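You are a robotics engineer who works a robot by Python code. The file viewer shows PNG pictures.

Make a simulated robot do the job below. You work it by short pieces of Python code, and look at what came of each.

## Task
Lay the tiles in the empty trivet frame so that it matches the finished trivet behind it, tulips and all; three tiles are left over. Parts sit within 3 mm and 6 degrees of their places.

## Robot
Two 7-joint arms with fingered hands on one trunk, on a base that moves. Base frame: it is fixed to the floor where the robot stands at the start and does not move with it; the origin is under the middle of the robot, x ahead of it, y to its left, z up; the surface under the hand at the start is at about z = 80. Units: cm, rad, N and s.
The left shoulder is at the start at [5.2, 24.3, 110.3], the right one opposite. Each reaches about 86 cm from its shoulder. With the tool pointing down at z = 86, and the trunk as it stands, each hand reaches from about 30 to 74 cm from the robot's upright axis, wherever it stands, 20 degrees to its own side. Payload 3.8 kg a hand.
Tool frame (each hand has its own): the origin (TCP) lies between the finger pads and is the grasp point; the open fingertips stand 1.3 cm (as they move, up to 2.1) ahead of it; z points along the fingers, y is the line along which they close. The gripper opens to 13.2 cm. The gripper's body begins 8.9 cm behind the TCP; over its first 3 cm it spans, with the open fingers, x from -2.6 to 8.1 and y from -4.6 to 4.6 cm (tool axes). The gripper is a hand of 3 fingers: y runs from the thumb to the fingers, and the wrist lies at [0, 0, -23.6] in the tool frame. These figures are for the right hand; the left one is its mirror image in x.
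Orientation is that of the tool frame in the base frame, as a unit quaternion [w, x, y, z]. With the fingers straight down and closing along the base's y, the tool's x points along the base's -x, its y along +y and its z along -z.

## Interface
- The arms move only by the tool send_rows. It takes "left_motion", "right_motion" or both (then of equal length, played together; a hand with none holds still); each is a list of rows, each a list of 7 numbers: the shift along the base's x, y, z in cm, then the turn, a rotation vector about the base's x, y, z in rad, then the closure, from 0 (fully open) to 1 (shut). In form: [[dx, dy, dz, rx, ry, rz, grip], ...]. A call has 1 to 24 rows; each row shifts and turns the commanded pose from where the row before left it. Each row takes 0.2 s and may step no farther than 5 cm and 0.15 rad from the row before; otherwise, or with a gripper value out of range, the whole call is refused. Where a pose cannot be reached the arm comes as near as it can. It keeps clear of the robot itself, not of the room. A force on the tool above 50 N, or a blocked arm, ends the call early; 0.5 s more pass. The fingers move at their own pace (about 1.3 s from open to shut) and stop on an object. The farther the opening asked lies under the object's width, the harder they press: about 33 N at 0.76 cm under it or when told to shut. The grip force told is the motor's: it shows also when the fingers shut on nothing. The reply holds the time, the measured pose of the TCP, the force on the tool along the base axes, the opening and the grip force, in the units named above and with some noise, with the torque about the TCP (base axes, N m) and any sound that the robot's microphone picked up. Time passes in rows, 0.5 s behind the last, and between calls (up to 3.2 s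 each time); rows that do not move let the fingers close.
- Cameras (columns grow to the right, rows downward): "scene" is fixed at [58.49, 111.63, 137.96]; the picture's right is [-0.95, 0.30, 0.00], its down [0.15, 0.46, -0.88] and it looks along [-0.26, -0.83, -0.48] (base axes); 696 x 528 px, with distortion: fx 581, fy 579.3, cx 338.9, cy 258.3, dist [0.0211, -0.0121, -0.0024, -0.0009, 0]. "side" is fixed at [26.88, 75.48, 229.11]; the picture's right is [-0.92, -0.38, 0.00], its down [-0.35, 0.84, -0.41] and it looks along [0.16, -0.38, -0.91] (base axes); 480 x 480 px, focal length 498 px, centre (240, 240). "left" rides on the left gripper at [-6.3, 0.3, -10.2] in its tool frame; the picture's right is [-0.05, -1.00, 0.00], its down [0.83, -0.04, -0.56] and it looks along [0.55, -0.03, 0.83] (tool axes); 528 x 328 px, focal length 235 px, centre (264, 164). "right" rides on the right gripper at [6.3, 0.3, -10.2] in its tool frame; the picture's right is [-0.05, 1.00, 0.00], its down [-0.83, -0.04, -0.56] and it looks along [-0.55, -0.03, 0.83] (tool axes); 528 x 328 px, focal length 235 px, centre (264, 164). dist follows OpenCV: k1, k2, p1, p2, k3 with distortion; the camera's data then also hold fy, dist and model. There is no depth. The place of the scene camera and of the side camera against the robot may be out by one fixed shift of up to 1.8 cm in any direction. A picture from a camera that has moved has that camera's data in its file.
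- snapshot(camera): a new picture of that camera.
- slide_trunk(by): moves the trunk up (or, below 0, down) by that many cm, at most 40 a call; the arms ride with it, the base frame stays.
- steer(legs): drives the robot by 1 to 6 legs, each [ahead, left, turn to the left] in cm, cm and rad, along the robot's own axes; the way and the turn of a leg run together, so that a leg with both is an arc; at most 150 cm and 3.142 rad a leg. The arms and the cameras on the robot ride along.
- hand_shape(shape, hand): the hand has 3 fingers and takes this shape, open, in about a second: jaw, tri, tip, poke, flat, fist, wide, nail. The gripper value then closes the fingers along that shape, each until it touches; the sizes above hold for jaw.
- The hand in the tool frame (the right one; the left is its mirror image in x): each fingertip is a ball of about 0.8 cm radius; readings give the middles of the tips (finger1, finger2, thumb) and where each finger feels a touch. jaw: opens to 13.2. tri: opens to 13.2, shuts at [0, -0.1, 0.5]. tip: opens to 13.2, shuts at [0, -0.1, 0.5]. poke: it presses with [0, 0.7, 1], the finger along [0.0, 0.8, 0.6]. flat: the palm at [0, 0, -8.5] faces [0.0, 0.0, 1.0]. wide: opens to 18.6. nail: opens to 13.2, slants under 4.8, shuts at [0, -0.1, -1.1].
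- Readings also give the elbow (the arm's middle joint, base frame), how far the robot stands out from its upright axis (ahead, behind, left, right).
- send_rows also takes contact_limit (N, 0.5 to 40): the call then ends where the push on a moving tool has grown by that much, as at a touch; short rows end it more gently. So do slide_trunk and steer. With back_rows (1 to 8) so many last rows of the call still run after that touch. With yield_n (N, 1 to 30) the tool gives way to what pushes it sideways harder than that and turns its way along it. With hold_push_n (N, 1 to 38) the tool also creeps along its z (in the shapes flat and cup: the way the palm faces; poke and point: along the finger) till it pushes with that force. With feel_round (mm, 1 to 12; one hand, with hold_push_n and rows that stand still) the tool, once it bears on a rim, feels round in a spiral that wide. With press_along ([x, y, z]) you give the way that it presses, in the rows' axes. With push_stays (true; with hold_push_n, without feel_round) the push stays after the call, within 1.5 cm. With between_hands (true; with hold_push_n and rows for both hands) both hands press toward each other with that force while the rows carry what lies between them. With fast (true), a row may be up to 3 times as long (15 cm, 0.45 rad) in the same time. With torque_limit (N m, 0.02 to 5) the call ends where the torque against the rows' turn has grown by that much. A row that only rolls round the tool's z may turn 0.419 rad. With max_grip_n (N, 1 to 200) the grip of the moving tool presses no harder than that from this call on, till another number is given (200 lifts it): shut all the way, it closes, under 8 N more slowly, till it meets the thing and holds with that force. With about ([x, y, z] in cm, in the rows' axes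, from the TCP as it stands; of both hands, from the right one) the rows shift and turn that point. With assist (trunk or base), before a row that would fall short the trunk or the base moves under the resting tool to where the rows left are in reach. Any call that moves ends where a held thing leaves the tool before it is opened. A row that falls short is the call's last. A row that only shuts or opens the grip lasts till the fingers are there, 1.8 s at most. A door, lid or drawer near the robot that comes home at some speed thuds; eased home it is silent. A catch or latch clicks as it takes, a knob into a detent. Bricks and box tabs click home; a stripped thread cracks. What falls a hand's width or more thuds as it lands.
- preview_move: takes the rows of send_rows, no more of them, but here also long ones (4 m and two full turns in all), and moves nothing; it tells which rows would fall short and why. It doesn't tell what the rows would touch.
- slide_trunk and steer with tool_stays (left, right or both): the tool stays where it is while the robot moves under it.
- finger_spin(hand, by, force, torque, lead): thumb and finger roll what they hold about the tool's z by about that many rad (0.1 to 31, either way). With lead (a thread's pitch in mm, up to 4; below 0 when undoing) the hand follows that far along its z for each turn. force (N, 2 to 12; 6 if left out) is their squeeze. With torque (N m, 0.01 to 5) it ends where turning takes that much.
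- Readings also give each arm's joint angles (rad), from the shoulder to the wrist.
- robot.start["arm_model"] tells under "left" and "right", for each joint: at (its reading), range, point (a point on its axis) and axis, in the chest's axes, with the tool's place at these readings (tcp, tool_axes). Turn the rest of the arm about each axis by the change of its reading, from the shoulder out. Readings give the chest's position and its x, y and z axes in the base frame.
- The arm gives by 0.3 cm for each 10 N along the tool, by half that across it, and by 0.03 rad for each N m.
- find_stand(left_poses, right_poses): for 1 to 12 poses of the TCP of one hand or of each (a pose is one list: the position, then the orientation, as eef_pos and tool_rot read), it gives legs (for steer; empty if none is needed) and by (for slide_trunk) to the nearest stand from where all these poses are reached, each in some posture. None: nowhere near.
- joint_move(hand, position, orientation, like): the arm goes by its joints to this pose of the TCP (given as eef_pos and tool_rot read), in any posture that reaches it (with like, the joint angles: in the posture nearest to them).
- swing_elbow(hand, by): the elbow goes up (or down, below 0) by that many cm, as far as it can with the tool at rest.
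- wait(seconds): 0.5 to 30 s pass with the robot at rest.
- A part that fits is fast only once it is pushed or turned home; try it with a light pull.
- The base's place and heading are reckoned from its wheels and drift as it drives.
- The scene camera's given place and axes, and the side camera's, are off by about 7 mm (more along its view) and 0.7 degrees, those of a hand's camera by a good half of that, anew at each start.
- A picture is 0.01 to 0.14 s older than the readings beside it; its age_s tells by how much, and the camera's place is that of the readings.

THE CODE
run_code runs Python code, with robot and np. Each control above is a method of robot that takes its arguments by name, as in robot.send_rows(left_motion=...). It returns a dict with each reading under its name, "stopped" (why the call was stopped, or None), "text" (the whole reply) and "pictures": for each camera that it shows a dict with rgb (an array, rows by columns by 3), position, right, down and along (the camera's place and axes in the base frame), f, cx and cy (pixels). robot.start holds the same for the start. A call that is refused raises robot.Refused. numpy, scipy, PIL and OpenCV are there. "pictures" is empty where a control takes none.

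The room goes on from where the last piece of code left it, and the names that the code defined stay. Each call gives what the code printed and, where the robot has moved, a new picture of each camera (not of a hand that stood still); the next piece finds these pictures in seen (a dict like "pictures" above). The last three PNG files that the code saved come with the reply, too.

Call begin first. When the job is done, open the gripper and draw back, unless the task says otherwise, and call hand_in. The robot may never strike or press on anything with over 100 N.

Request:
begin()

```text
The code runs in /workdir/runs/start0.
clock: 0.0
left_eef_pos: [27.26, 34.38, 110.7]
left_tool_rot: [0.001, -0.001, 1.0, -0.001]
left_ft_force: [-0.1, 0.2, 0.3]
left_ft_torque: [-0.03, 0.0, -0.01]
left_finger_gap: 13.2
left_grasp_force: 0.1
left_shape: jaw
left_fingertips: [[-1.17, 7.48, 0.51], [1.19, 7.47, 0.47], [0.0, -7.45, 0.44]]
left_joint angles: [0.19, 1.827, 0.986, 2.176, -0.878, 2.011, -0.6]
left_elbow: [10.75, 54.51, 120.02]
right_eef_pos: [30.0, 5.13, 111.57]
right_tool_rot: [0.0, 0.001, 1.0, 0.001]
right_ft_force: [0.2, -0.2, -0.5]
right_ft_torque: [-0.01, 0.02, 0.05]
right_finger_gap: 13.19
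right_grasp_force: 0.0
right_shape: jaw
right_fingertips: [[1.26, 7.37, 0.52], [-1.22, 7.41, 0.51], [0.03, -7.45, 0.35]]
right_joint angles: [2.285, 0.55, -0.934, 1.829, 2.044, -1.862, 0.358]
right_elbow: [37.52, -22.12, 125.35]
trunk travel left (down, up): [-41.0, 7.1]
robot x, y, heading: [0.23, -0.2, -0.003]
stands out: [44.6, 28.0, 61.8, 30.4]
chest position: [2.98, 0.0, 111.24]
chest axes: [[0.9248, 0.0, -0.3805], [0.0, 1.0, 0.0], [0.3805, 0.0, 0.9248]]
at 0 s; pictures: scene, right, left, side
```

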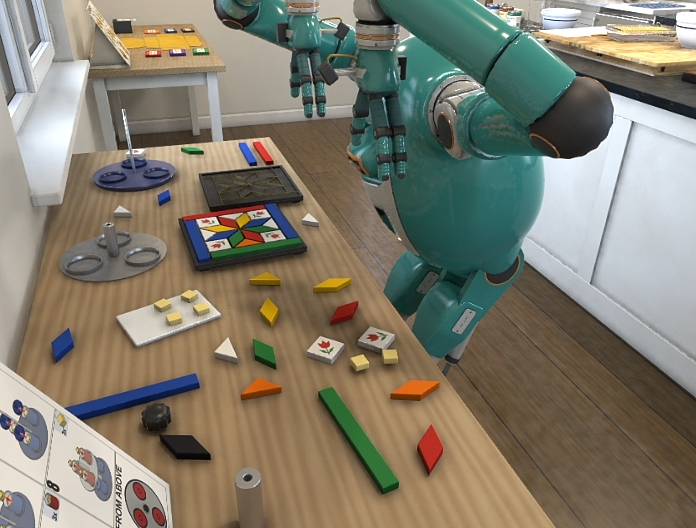

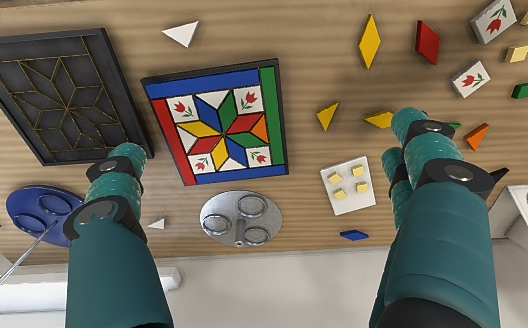

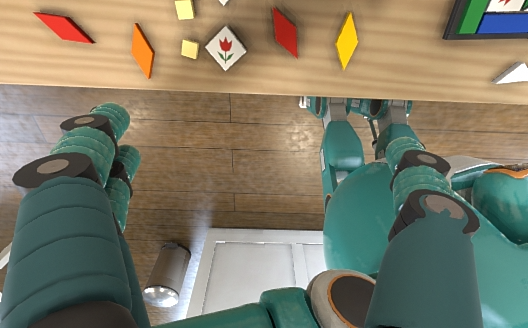

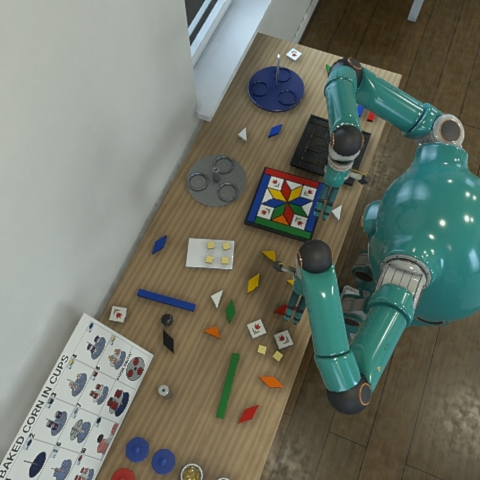

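```python
import numpy as np, cv2, json, os, time
from PIL import Image
print(robot.start.keys())
P=robot.start['pictures']
for k,v in P.items():
    print(k,{kk:(vv if kk!='rgb' else vv.shape) for kk,vv in v.items()})
print(robot.start['arm_model'])
print(robot.start['text'])
def up(img,s,name):
    Image.fromarray(img).resize((int(img.shape[1]*s),int(img.shape[0]*s)),Image.LANCZOS).save(name)
up(P['scene']['rgb'],2.2,'a.png'); up(P['side']['rgb'],3,'b.png'); up(P['right']['rgb'],3,'c.png')
print(os.listdir('.'))
```

```text
dict_keys(['stopped', 'text', 'clock', 'left_eef_pos', 'left_tool_rot', 'left_ft_force', 'left_ft_torque', 'left_finger_gap', 'left_grasp_force', 'left_shape', 'left_fingertips', 'left_joint angles', 'left_elbow', 'right_eef_pos', 'right_tool_rot', 'right_ft_force', 'right_ft_torque', 'right_finger_gap', 'right_grasp_force', 'right_shape', 'right_fingertips', 'right_joint angles', 'right_elbow', 'trunk travel left (down, up)', 'robot x, y, heading', 'stands out', 'chest position', 'chest axes', 'pictures', 'arm_model'])
scene {'position': array([ 58.49, 111.63, 137.96]), 'right': array([-0.9533,  0.3019,  0.    ]), 'down': array([ 0.1461,  0.4615, -0.875 ]), 'along': array([-0.2641, -0.8342, -0.4841]), 'f': 581.0, 'cx': 338.9, 'cy': 258.3, 'fy': 579.3, 'dist': array([ 0.0211, -0.0121, -0.0024, -0.0009,  0.    ]), 'model': 'radial', 'age_s': 0.038, 'rgb': (528, 696, 3)}
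right {'position': array([ 23.64,   5.52, 121.57]), 'right': array([0.0535, 0.9986, 0.0032]), 'down': array([ 0.8302, -0.0462,  0.5555]), 'along': array([ 0.5548, -0.0271, -0.8316]), 'f': 235.2, 'cx': 264.0, 'cy': 164.0, 'age_s': 0.024, 'rgb': (328, 528, 3)}
left {'position': array([ 33.54,  34.75, 120.86]), 'right': array([ 0.0513, -0.9987, -0.001 ]), 'down': array([-0.8319, -0.0433,  0.5532]), 'along': array([-0.5525, -0.0275, -0.8331]), 'f': 235.2, 'cx': 264.0, 'cy': 164.0, 'age_s': 0.02, 'rgb': (328, 528, 3)}
side {'position': array([ 26.88,  75.48, 229.11]), 'right': array([-0.9246, -0.3809,  0.    ]), 'down': array([-0.3478,  0.8445, -0.4072]), 'along': array([ 0.1551, -0.3766, -0.9133]), 'f': 497.5, 'cx': 240.0, 'cy': 240.0, 'age_s': 0.035, 'rgb': (480, 480, 3)}
{'left': {'at': [0.19007, 1.82806, 0.98663, 2.17677, -0.87825, 2.00992, -0.59987], 'range': [[-1.15192, 2.96706], [-0.40143, 2.56563], [-2.56563, 2.56563], [0.03491, 2.51327], [-2.86234, 2.86234], [-2.00713, 2.00713], [-3.00197, 3.00197]], 'point': [[2.0, 17.39, 0.0], [2.39, 24.28, 0.04], [2.46, 33.63, 2.5], [3.78, 54.75, 10.9], [7.41, 49.58, 18.62], [13.71, 34.47, 30.52], [15.8, 34.47, 25.43]], 'axis': [[0.0, -0.9553, -0.2955], [0.982, -0.0559, 0.1806], [-0.0081, -0.9668, -0.2552], [0.9233, 0.0908, -0.3733], [-0.3111, 0.7468, -0.5878], [0.7629, 0.565, 0.3142], [-0.3807, -0.0001, 0.9247]], 'slides': [False, False, False, False, False, False, False], 'tcp': [22.7, 34.47, 8.66], 'tool_axes': [[-0.9247, -0.0005, -0.3807], [-0.0006, 1.0, -0.0001], [0.3807, 0.0001, -0.9247]]}, 'right': {'at': [2.28394, 0.54908, -0.93288, 1.82893, 2.04396, -1.86279, 0.35832], 'range': [[-1.15192, 2.96706], [-0.40143, 2.56563], [-2.56563, 2.56563], [0.03491, 2.51327], [-2.86234, 2.86234], [-2.00713, 2.00713], [-3.00197, 3.00197]],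 'point': [[2.0, -17.39, 0.0], [3.54, -23.29, 3.22], [10.63, -23.76, 9.79], [26.47, -22.14, 26.06], [24.39, -13.04, 29.57], [15.91, 5.11, 32.41], [18.01, 5.12, 27.32]], 'axis': [[0.0, -0.9553, 0.2955], [0.6542, -0.2235, -0.7226], [0.733, -0.0481, 0.6785], [-0.6366, -0.4001, 0.6593], [-0.419, 0.8972, 0.1399], [0.8664, 0.3489, 0.3572], [0.3807, 0.0013, -0.9247]], 'slides': [False, False, False, False, False, False, False], 'tcp': [24.91, 5.14, 10.55], 'tool_axes': [[-0.9247, 0.0018, -0.3807], [0.0012, 1.0, 0.0019], [0.3807, 0.0013, -0.9247]]}}
clock: 0.0
left_eef_pos: [27.26, 34.38, 110.7]
left_tool_rot: [0.001, -0.001, 1.0, -0.001]
left_ft_force: [-0.1, 0.2, 0.3]
left_ft_torque: [-0.03, 0.0, -0.01]
left_finger_gap: 13.2
left_grasp_force: 0.1
left_shape: jaw
left_fingertips: [[-1.17, 7.48, 0.51], [1.19, 7.47, 0.47], [0.0, -7.45, 0.44]]
left_joint angles: [0.19, 1.827, 0.986, 2.176, -0.878, 2.011, -0.6]
left_elbow: [10.75, 54.51, 120.02]
right_eef_pos: [30.0, 5.13, 111.57]
right_tool_rot: [0.0, 0.001, 1.0, 0.001]
right_ft_force: [0.2, -0.2, -0.5]
right_ft_torque: [-0.01, 0.02, 0.05]
right_finger_gap: 13.19
right_grasp_force: 0.0
right_shape: jaw
right_fingertips: [[1.26, 7.37, 0.52], [-1.22, 7.41, 0.51], [0.03, -7.45, 0.35]]
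right_joint angles: [2.285, 0.55, -0.934, 1.829, 2.044, -1.862, 0.358]
right_elbow: [37.52, -22.12, 125.35]
trunk travel left (down, up): [-41.0, 7.1]
robot x, y, heading: [0.23, -0.2, -0.003]
stands out: [44.6, 28.0, 61.8, 30.4]
chest position: [2.98, 0.0, 111.24]
chest axes: [[0.9248, 0.0, -0.3805], [0.0, 1.0, 0.0], [0.3805, 0.0, 0.9248]]
['now.json', '.link', '.new', 'a.png', '.mark', 'c.png', '.shown', 'printed.txt', 'pics', 'b.png']
at 0 s; pictures: a.png, b.png, c.png
```

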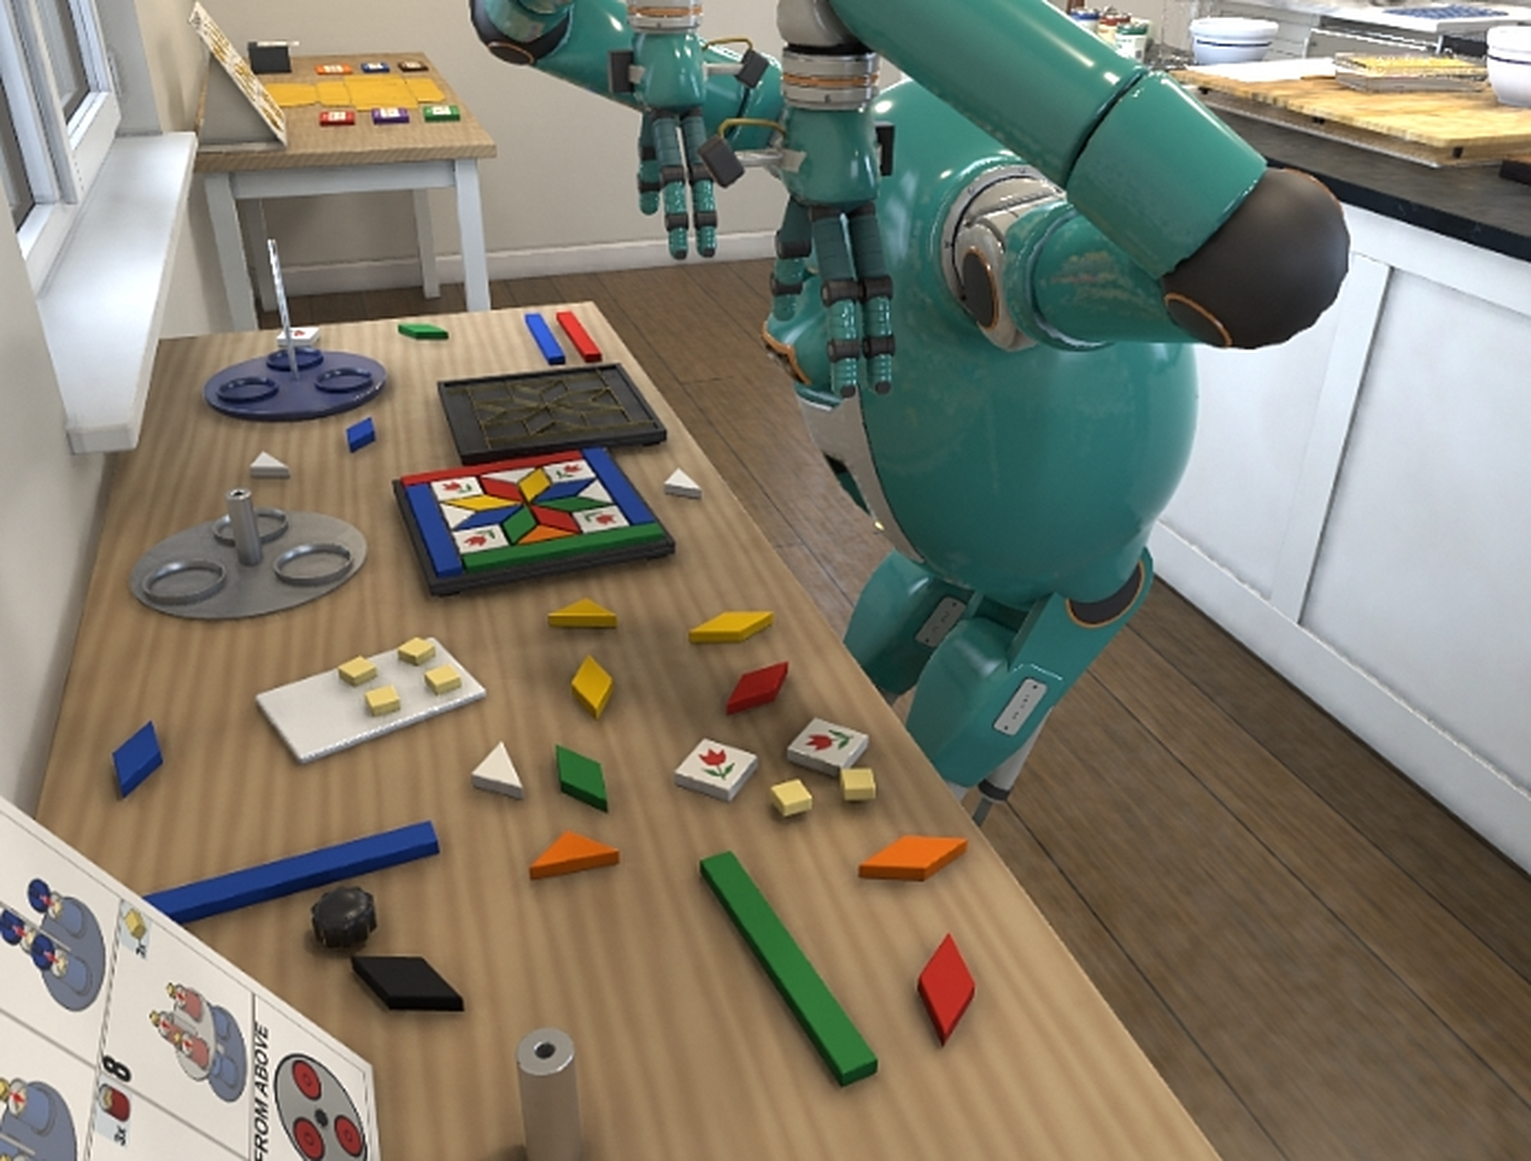

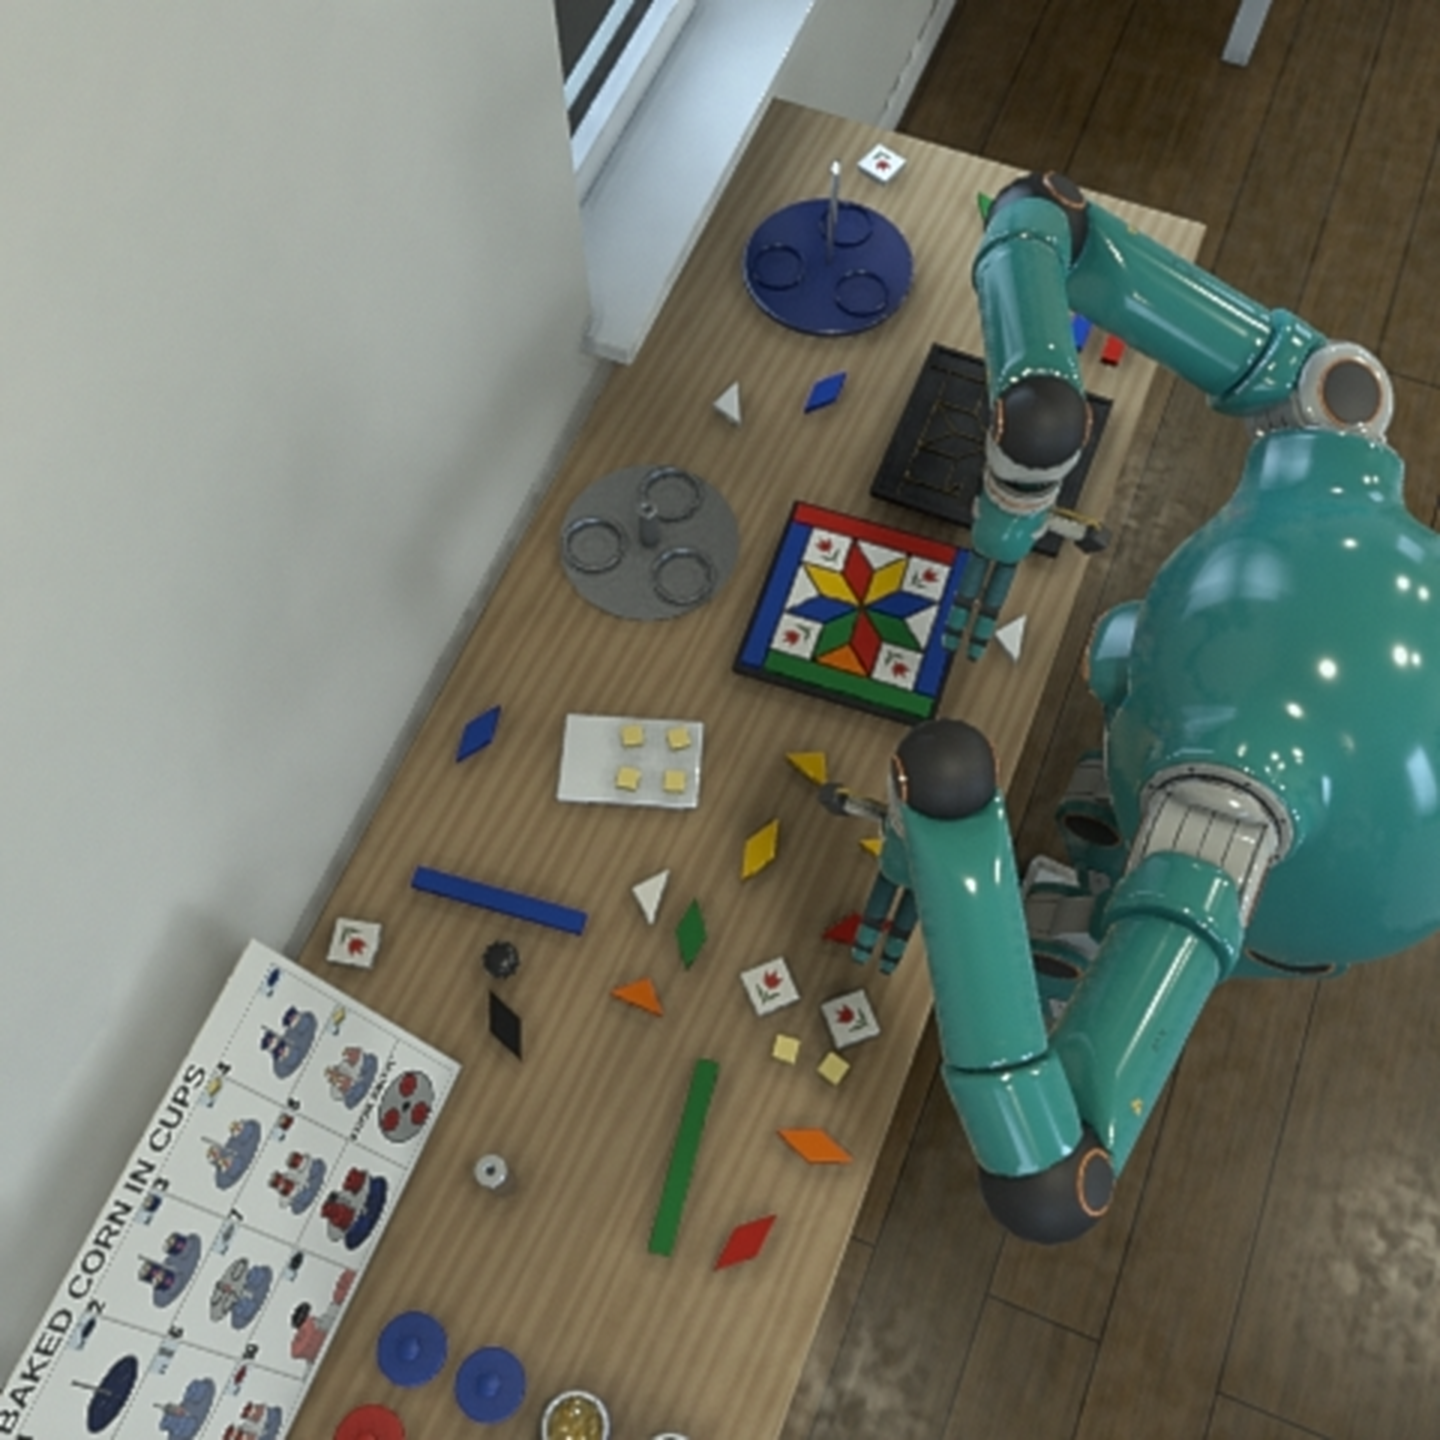

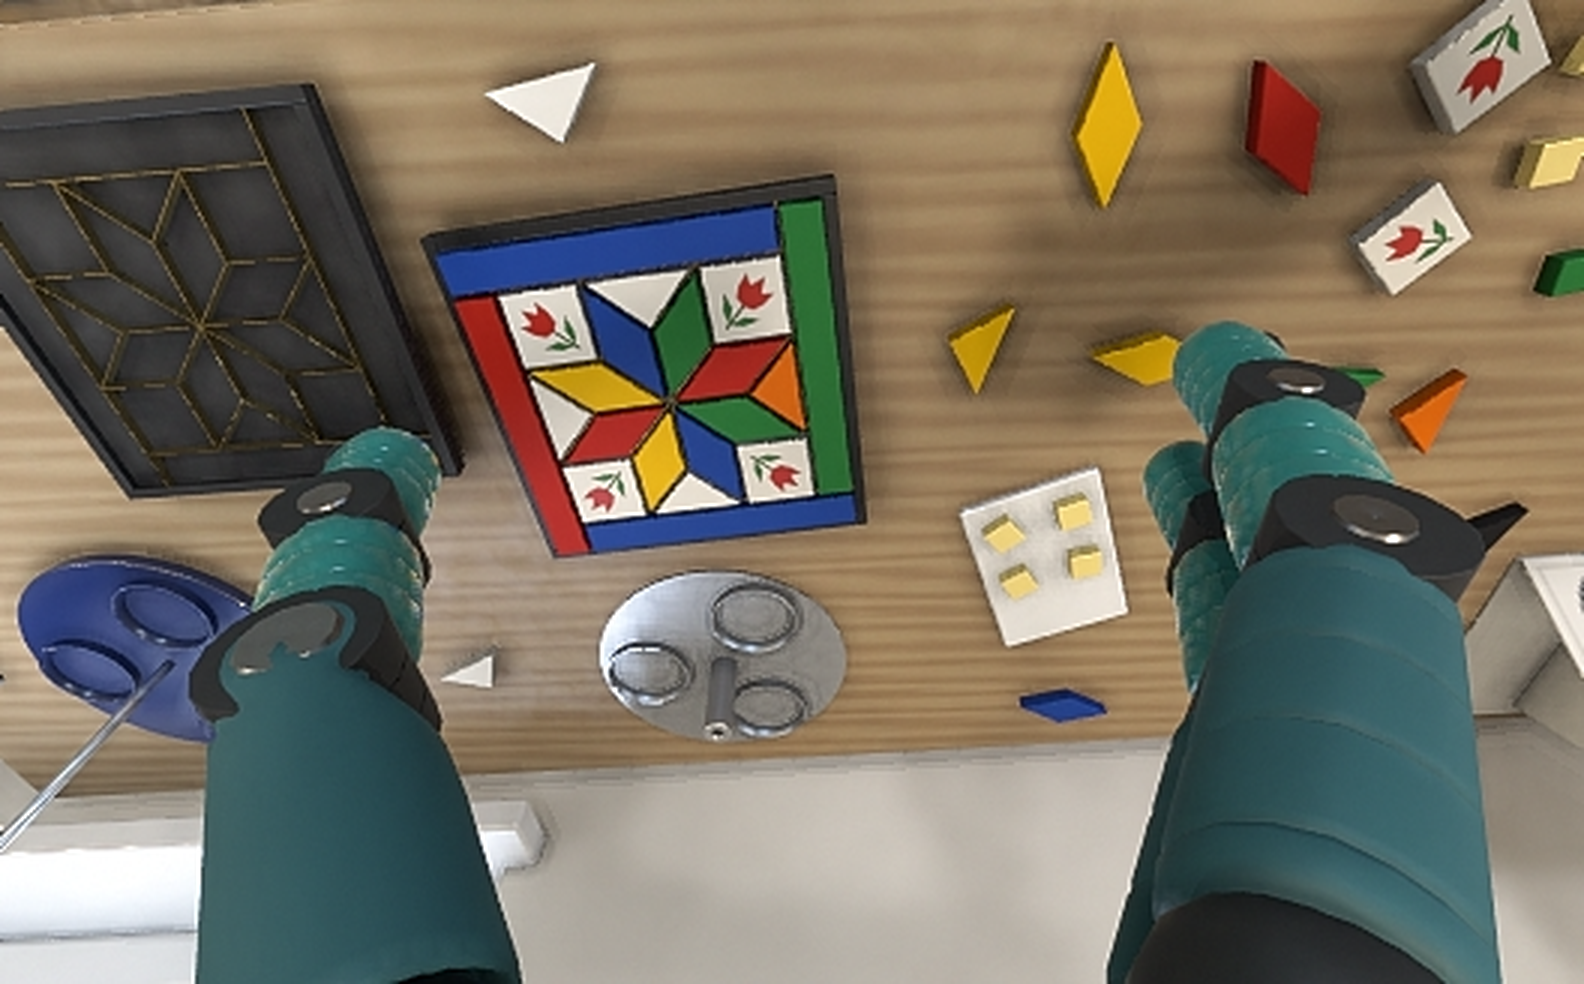

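```python
from scipy.spatial.transform import Rotation as Rot
def proj(c,X):
    X=np.asarray(X,float)
    d=X-np.asarray(c['position'])
    x=d@np.asarray(c['right']); y=d@np.asarray(c['down']); z=d@np.asarray(c['along'])
    x=x/z; y=y/z
    if c.get('dist') is not None:
        k1,k2,p1,p2,k3=c['dist']; r2=x*x+y*y
        f=1+k1*r2+k2*r2*r2+k3*r2**3
        x,y=x*f+2*p1*x*y+p2*(r2+2*x*x), y*f+p1*(r2+2*y*y)+2*p2*x*y
    u=c['f']*x+c['cx']; v=c.get('fy',c['f'])*y+c['cy']
    u=np.where(z>0,u,-1e4)
    return np.stack([u,v],-1)
def ray(c,uv):
    uv=np.asarray(uv,float)
    x=(uv[...,0]-c['cx'])/c['f']; y=(uv[...,1]-c['cy'])/c.get('fy',c['f'])
    if c.get('dist') is not None:
        pts=cv2.undistortPoints(np.stack([x,y],-1).reshape(-1,1,2),np.eye(3),np.asarray(c['dist'])).reshape(uv.shape)
        x,y=pts[...,0],pts[...,1]
    return x[...,None]*np.asarray(c['right'])+y[...,None]*np.asarray(c['down'])+np.asarray(c['along'])
def back(c,uv,z):
    d=ray(c,uv); p=np.asarray(c['position'])
    return p+d*((z-p[2])/d[...,2])[...,None]
def ortho(c,x0,x1,y0,y1,z,s,grid=5,interp=cv2.INTER_CUBIC):
    # picture: up=+x, left=+y
    H=int(round((x1-x0)*s)); W=int(round((y1-y0)*s))
    xs=x1-(np.arange(H)+.5)/s; ys=y1-(np.arange(W)+.5)/s
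    X,Y=np.meshgrid(xs,ys,indexing='ij')
    uv=proj(c,np.stack([X,Y,np.full_like(X,z)],-1)).astype(np.float32)-0.5
    im=cv2.remap(c['rgb'],uv[...,0],uv[...,1],interp)
    if grid:
        im=im.copy()
        for x in np.arange(np.ceil(x0/grid)*grid,x1,grid):
            r=int((x1-x)*s); cv2.line(im,(0,r),(12,r),(255,255,0),1); cv2.putText(im,'%g'%x,(14,r+4),0,0.45,(255,255,0),1)
            for y in np.arange(np.ceil(y0/grid)*grid,y1,grid):
                cv2.drawMarker(im,(int((y1-y)*s),r),(0,255,255),cv2.MARKER_CROSS,5,1)
        for y in np.arange(np.ceil(y0/grid)*grid,y1,grid):
            q=int((y1-y)*s); cv2.line(im,(q,0),(q,12),(255,255,0),1); cv2.putText(im,'%g'%y,(q-10,26),0,0.45,(255,255,0),1)
    return im
def sv(im,name): Image.fromarray(im).save(name)
sv(ortho(P['side'],10,85,-60,90,80.5,11,10),'a.png')
sv(ortho(P['scene'],10,85,-60,90,80.5,11,10),'b.png')
sv(ortho(P['right'],10,85,-60,90,80.5,11,10),'c.png')
```

```text
at 0 s; pictures: a.png, b.png, c.png
```

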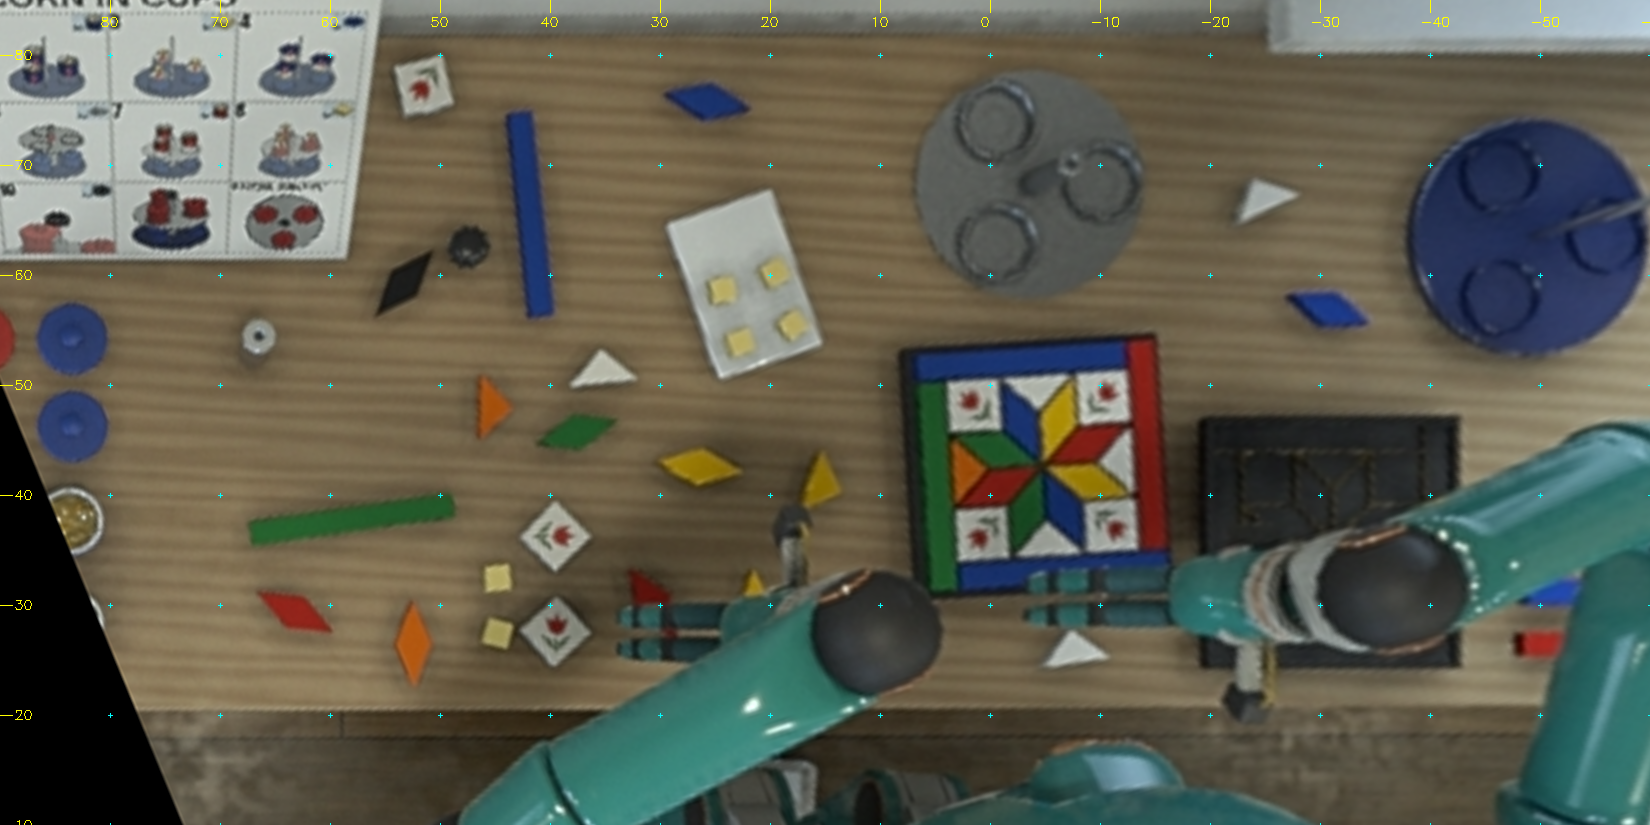

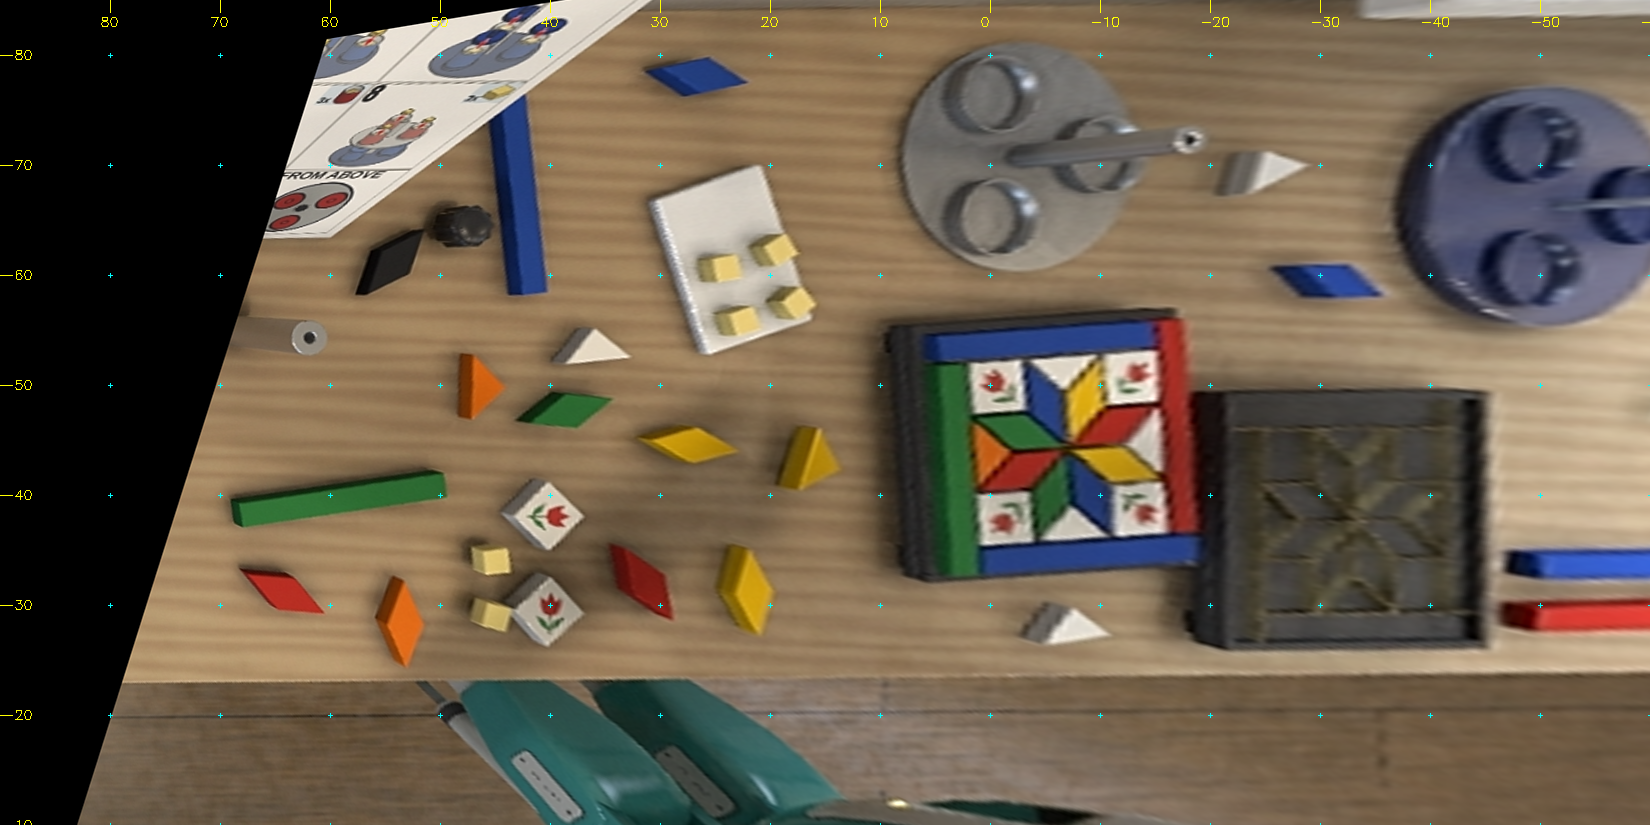

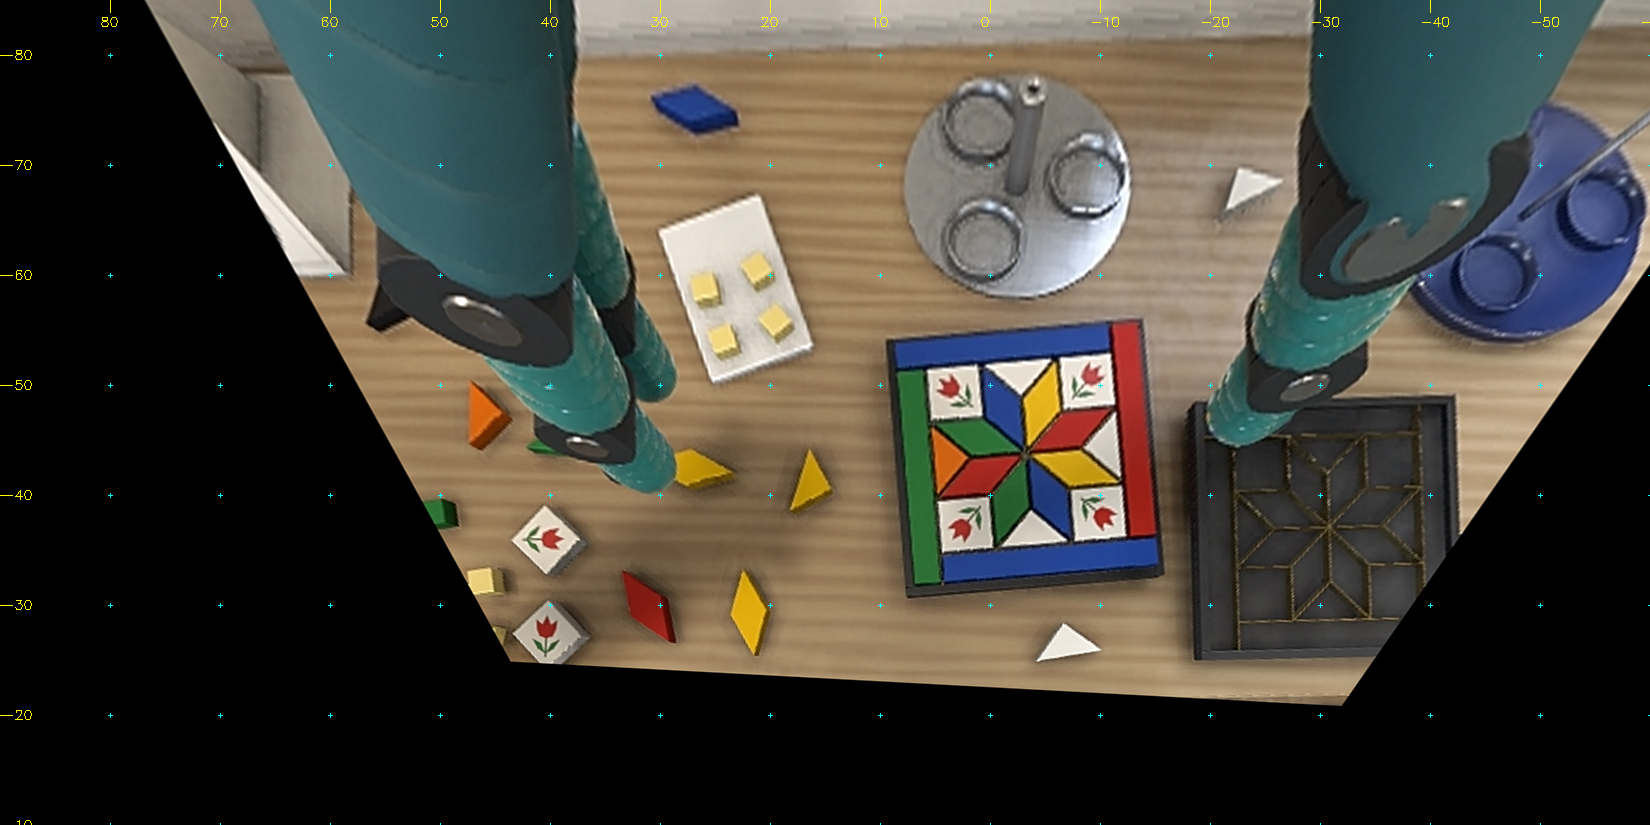

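```python
S={'r':robot.start}
LOG=[]
def upd(r):
    S['r']=r; return r
def q2R(q): return Rot.from_quat([q[1],q[2],q[3],q[0]])
def R2q(R):
    q=R.as_quat(); return [float(q[3]),float(q[0]),float(q[1]),float(q[2])]
R0=q2R([0,0,1,0])
def Rdown(yaw_deg,tilt_deg=0):
    # yaw about base z ; tilt about tool y
    return Rot.from_euler('z',yaw_deg,degrees=True)*R0*Rot.from_euler('y',tilt_deg,degrees=True)
def pose(h):
    r=S['r']; return np.array(r[h+'_eef_pos'],float), q2R(r[h+'_tool_rot'])
def yaw_of(R):
    y=R.as_matrix()[:,1]; return np.degrees(np.arctan2(-y[0],y[1]))
G={'left':0.0,'right':0.0}
def mkrows(p0,Ra,p1,Rb,g,step=4.0,rstep=0.13,dyaw=None):
    d=np.asarray(p1,float)-p0; rv=(Rb*Ra.inv()).as_rotvec()
    n=int(max(1,np.ceil(np.linalg.norm(d)/step),np.ceil(np.linalg.norm(rv)/rstep)))
    return [list(map(float,[*(d/n),*(rv/n),g])) for _ in range(n)]
def send(h,rows,**kw):
    r=None
    for i in range(0,len(rows),24):
        r=upd(robot.send_rows(**{h+'_motion':rows[i:i+24]},**kw))
        G[h]=rows[i:i+24][-1][6]
        if r['stopped']: print('STOPPED:',r['stopped']); break
    return r
def goto(h,p,R=None,g=None,step=4.0,rstep=0.13,**kw):
    p0,Ra=pose(h)
    if R is None: R=Ra
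    if g is None: g=G[h]
    return send(h,mkrows(p0,Ra,p,R,g,step,rstep),**kw)
def st(h):
    r=S['r']; p,R=pose(h)
    print(h,'pos',p,'yaw %.1f'%yaw_of(R),'z',np.round(R.as_matrix()[:,2],3),'gap',r[h+'_finger_gap'],'gf',r[h+'_grasp_force'],'F',r[h+'_ft_force'],'q',r[h+'_joint angles'],'elb',r[h+'_elbow'],'base',r['robot x, y, heading'])
p0,Ra=pose('right')
rows=mkrows(p0,Ra,[32,-31,104],Rdown(0),0)
print(robot.preview_move(right_motion=rows))
r=goto('right',[32,-31,104],Rdown(0))
print(r['text'])
```

```text
{'stopped': None, 'text': 'every row is in reach\nright fingertips at the last pose, as now bent (base frame): [[30.8, -23.6, 103.4], [33.2, -23.6, 103.4], [32.0, -38.5, 103.5]]', 'every row is in reach': '', 'right fingertips at the last pose, as now bent (base frame)': [[30.8, -23.6, 103.4], [33.2, -23.6, 103.4], [32.0, -38.5, 103.5]], 'pictures': {}}
clock: 2.5
left_eef_pos: [27.25, 34.39, 110.7]
left_tool_rot: [0.001, -0.001, 1.0, -0.001]
left_ft_force: [-0.3, -0.5, 0.0]
left_ft_torque: [0.0, 0.0, -0.01]
left_finger_gap: 13.2
left_grasp_force: 0.0
left_shape: jaw
left_fingertips: [[-1.17, 7.48, 0.51], [1.19, 7.47, 0.47], [0.0, -7.45, 0.44]]
left_joint angles: [0.187, 1.826, 0.977, 2.182, -0.885, 2.004, -0.604]
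left_elbow: [10.33, 54.71, 120.3]
right_eef_pos: [32.15, -30.86, 103.91]
right_tool_rot: [0.0, 0.001, 1.0, 0.002]
right_ft_force: [-0.4, 0.3, 0.4]
right_ft_torque: [0.03, 0.01, -0.03]
right_finger_gap: 13.19
right_grasp_force: 0.0
right_shape: jaw
right_fingertips: [[1.26, 7.37, 0.52], [-1.22, 7.41, 0.51], [0.03, -7.45, 0.35]]
right_joint angles: [1.635, 1.866, -0.754, 2.323, 2.105, -1.707, -0.592]
right_elbow: [13.71, -53.81, 121.87]
right joints allow a turn about the tool's z of: [3.491, -2.443]
trunk travel left (down, up): [-41.0, 7.1]
robot x, y, heading: [0.23, -0.2, -0.003]
stands out: [37.2, 28.0, 61.8, 61.0]
chest position: [2.84, -0.04, 111.48]
chest axes: [[0.9268, 0.0001, -0.3754], [-0.0001, 1.0, 0.0], [0.3754, 0.0001, 0.9268]]
at 2 s; pictures: scene, right, side
```

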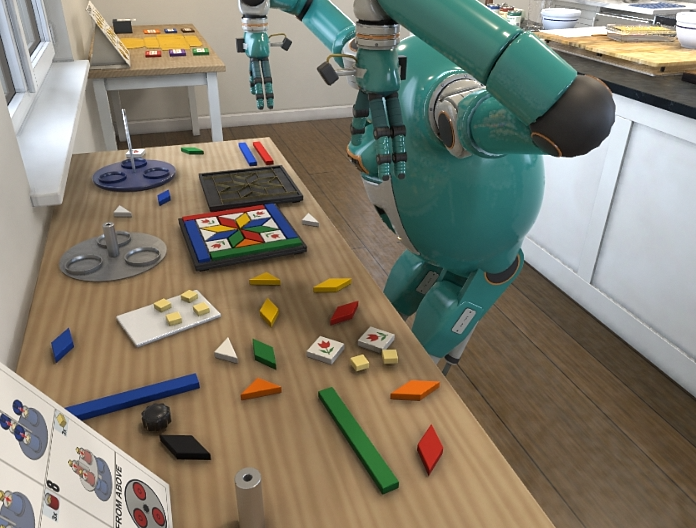

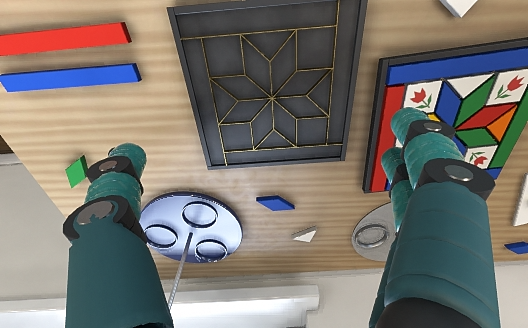

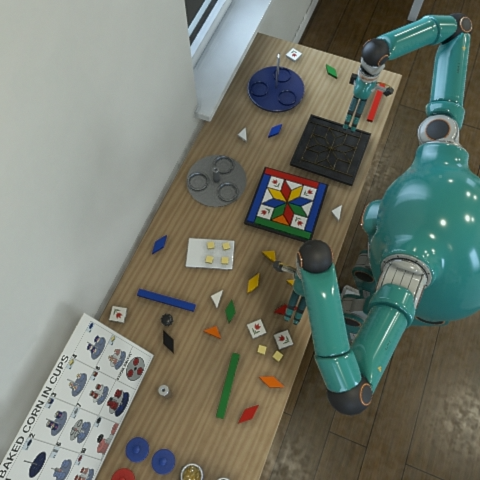

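```python
print(robot.snapshot(camera='right').keys())
TAB={}
ims={}
for shp in ['jaw','tri','tip','nail']:
    r=upd(robot.hand_shape(shape=shp,hand='right')); G['right']=0
    TAB[shp]=[]
    for g in [0.4,0.55,0.65,0.75,0.85,0.95]:
        r=send('right',[[0,0,0,0,0,0,g]])
        print(shp,g,r['right_finger_gap'],r['right_grasp_force'],r['right_fingertips'])
        TAB[shp].append((g,r['right_finger_gap'],r['right_fingertips']))
        if g==0.75: ims[shp]=r['pictures']['right']['rgb']
    r=send('right',[[0,0,0,0,0,0,0]])
im=np.vstack([np.hstack([ims['jaw'],ims['tri']]),np.hstack([ims['tip'],ims['nail']])])
up(im,1.5,'a.png')
```

```text
dict_keys(['stopped', 'text', 'taken', 'pictures'])
jaw 0.4 7.81 0.1 [[1.18, 4.74, 0.46], [-1.15, 4.76, 0.45], [-0.03, -4.95, 0.45]]
jaw 0.55 5.64 0.1 [[1.15, 3.62, 0.55], [-1.3, 3.63, 0.53], [0.1, -3.75, 0.41]]
jaw 0.65 4.41 0.0 [[1.16, 3.09, 0.65], [-1.21, 3.18, 0.64], [-0.06, -3.09, 0.36]]
jaw 0.75 3.18 0.1 [[1.21, 2.09, 0.46], [-1.21, 2.11, 0.43], [0.03, -2.17, 0.31]]
Traceback (most recent call last):
  File "code4", line 12, in <module>
    if g==0.75: ims[shp]=r['pictures']['right']['rgb']
                         ~~~~~~~~~~~~~^^^^^^^^^
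KeyError: 'right'
at 8 s; pictures: scene, right, side
```

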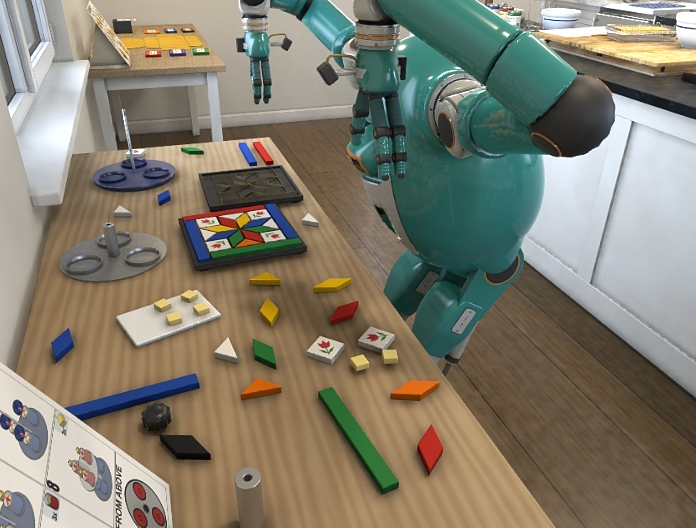

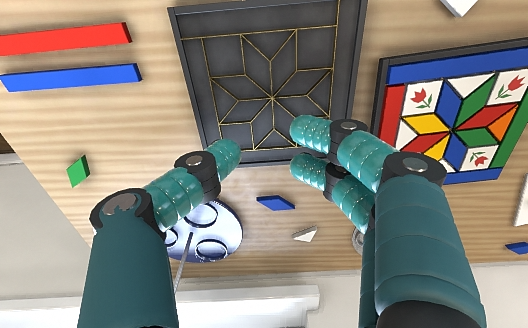

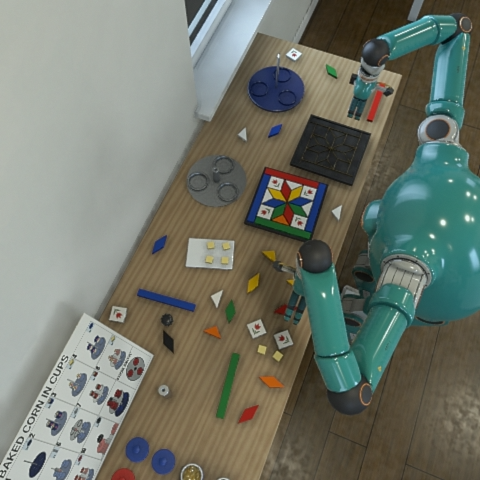

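```python
def snap(cam):
    return robot.snapshot(camera=cam)['pictures'][cam]
print(r['pictures'].keys())
TAB={}
ims={}
for shp in ['jaw','tri','tip','nail']:
    r=upd(robot.hand_shape(shape=shp,hand='right')); G['right']=0
    TAB[shp]=[]
    for g in [0.4,0.55,0.65,0.75,0.85,0.95]:
        r=send('right',[[0,0,0,0,0,0,g]])
        print(shp,g,r['right_finger_gap'],r['right_grasp_force'],r['right_fingertips'])
        TAB[shp].append((g,r['right_finger_gap'],r['right_fingertips']))
        if g==0.75: ims[shp]=snap('right')['rgb']
    r=send('right',[[0,0,0,0,0,0,0]])
im=np.vstack([np.hstack([ims['jaw'],ims['tri']]),np.hstack([ims['tip'],ims['nail']])])
up(im,1.5,'a.png')
```

```text
dict_keys([])
jaw 0.4 7.64 0.0 [[1.23, 4.61, 0.57], [-1.26, 4.57, 0.46], [0.02, -4.82, 0.4]]
jaw 0.55 5.83 0.1 [[1.18, 3.73, 0.49], [-1.17, 3.68, 0.51], [0.05, -3.82, 0.38]]
jaw 0.65 4.58 0.0 [[1.23, 3.09, 0.52], [-1.15, 3.1, 0.51], [-0.04, -3.18, 0.44]]
jaw 0.75 3.16 0.1 [[1.17, 2.35, 0.49], [-1.24, 2.24, 0.52], [0.01, -2.41, 0.24]]
jaw 0.85 1.75 0.1 [[1.26, 1.46, 0.49], [-1.16, 1.46, 0.51], [0.01, -1.66, 0.37]]
jaw 0.95 0.64 0.1 [[1.17, 0.56, 0.33], [-1.18, 0.61, 0.27], [0.03, -0.65, 0.1]]
tri 0.4 7.74 0.0 [[1.23, 4.63, 0.54], [-1.14, 4.57, 0.52], [-0.02, -4.84, 0.36]]
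tri 0.55 5.8 0.1 [[1.22, 3.63, 0.52], [-1.17, 3.59, 0.51], [-0.01, -3.81, 0.4]]
tri 0.65 4.57 0.1 [[1.17, 3.1, 0.5], [-1.19, 3.06, 0.52], [0.07, -3.16, 0.47]]
tri 0.75 3.26 0.0 [[1.14, 2.36, 0.51], [-1.19, 2.42, 0.47], [0.07, -2.42, 0.39]]
tri 0.85 2.06 0.0 [[1.2, 1.77, 0.44], [-1.18, 1.75, 0.42], [-0.01, -1.79, 0.47]]
tri 0.95 0.77 0.1 [[1.13, 1.15, 0.52], [-1.13, 1.06, 0.49], [0.04, -1.08, 0.45]]
tip 0.4 7.86 0.1 [[1.25, 4.69, 0.52], [-1.25, 4.73, 0.4], [-0.03, -4.89, 0.4]]
tip 0.55 5.87 0.1 [[1.25, 3.65, 0.49], [-1.18, 3.65, 0.53], [-0.02, -3.85, 0.38]]
tip 0.65 4.53 0.0 [[1.18, 3.0, 0.52], [-1.25, 2.98, 0.45], [0.02, -3.05, 0.37]]
tip 0.75 3.23 0.0 [[1.2, 2.3, 0.51], [-1.2, 2.32, 0.48], [0.04, -2.35, 0.43]]
tip 0.85 2.05 0.1 [[1.2, 1.62, 0.55], [-1.29, 1.67, 0.55], [0.04, -1.82, 0.38]]
tip 0.95 0.66 0.0 [[1.26, 1.11, 0.39], [-1.19, 1.15, 0.56], [-0.01, -1.23, 0.4]]
nail 0.4 7.77 0.0 [[1.22, 4.66, 0.56], [-1.16, 4.69, 0.4], [-0.09, -4.78, 0.34]]
nail 0.55 5.94 0.1 [[1.24, 3.59, -0.35], [-1.16, 3.58, -0.28], [-0.06, -3.55, -0.39]]
nail 0.65 4.35 0.1 [[1.2, 3.04, -1.07], [-1.21, 3.05, -1.11], [0.07, -3.3, -1.15]]
nail 0.75 3.05 0.0 [[1.17, 2.2, -1.14], [-1.24, 2.2, -1.08], [0.07, -2.35, -1.14]]
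nail 0.85 1.88 0.1 [[1.19, 1.65, -1.11], [-1.17, 1.7, -1.12], [0.04, -1.73, -1.34]]
nail 0.95 0.56 0.0 [[1.17, 1.11, -1.1], [-1.2, 1.12, -1.12], [-0.02, -1.31, -1.11]]
at 49 s; pictures: scene, right, side, a.png
```

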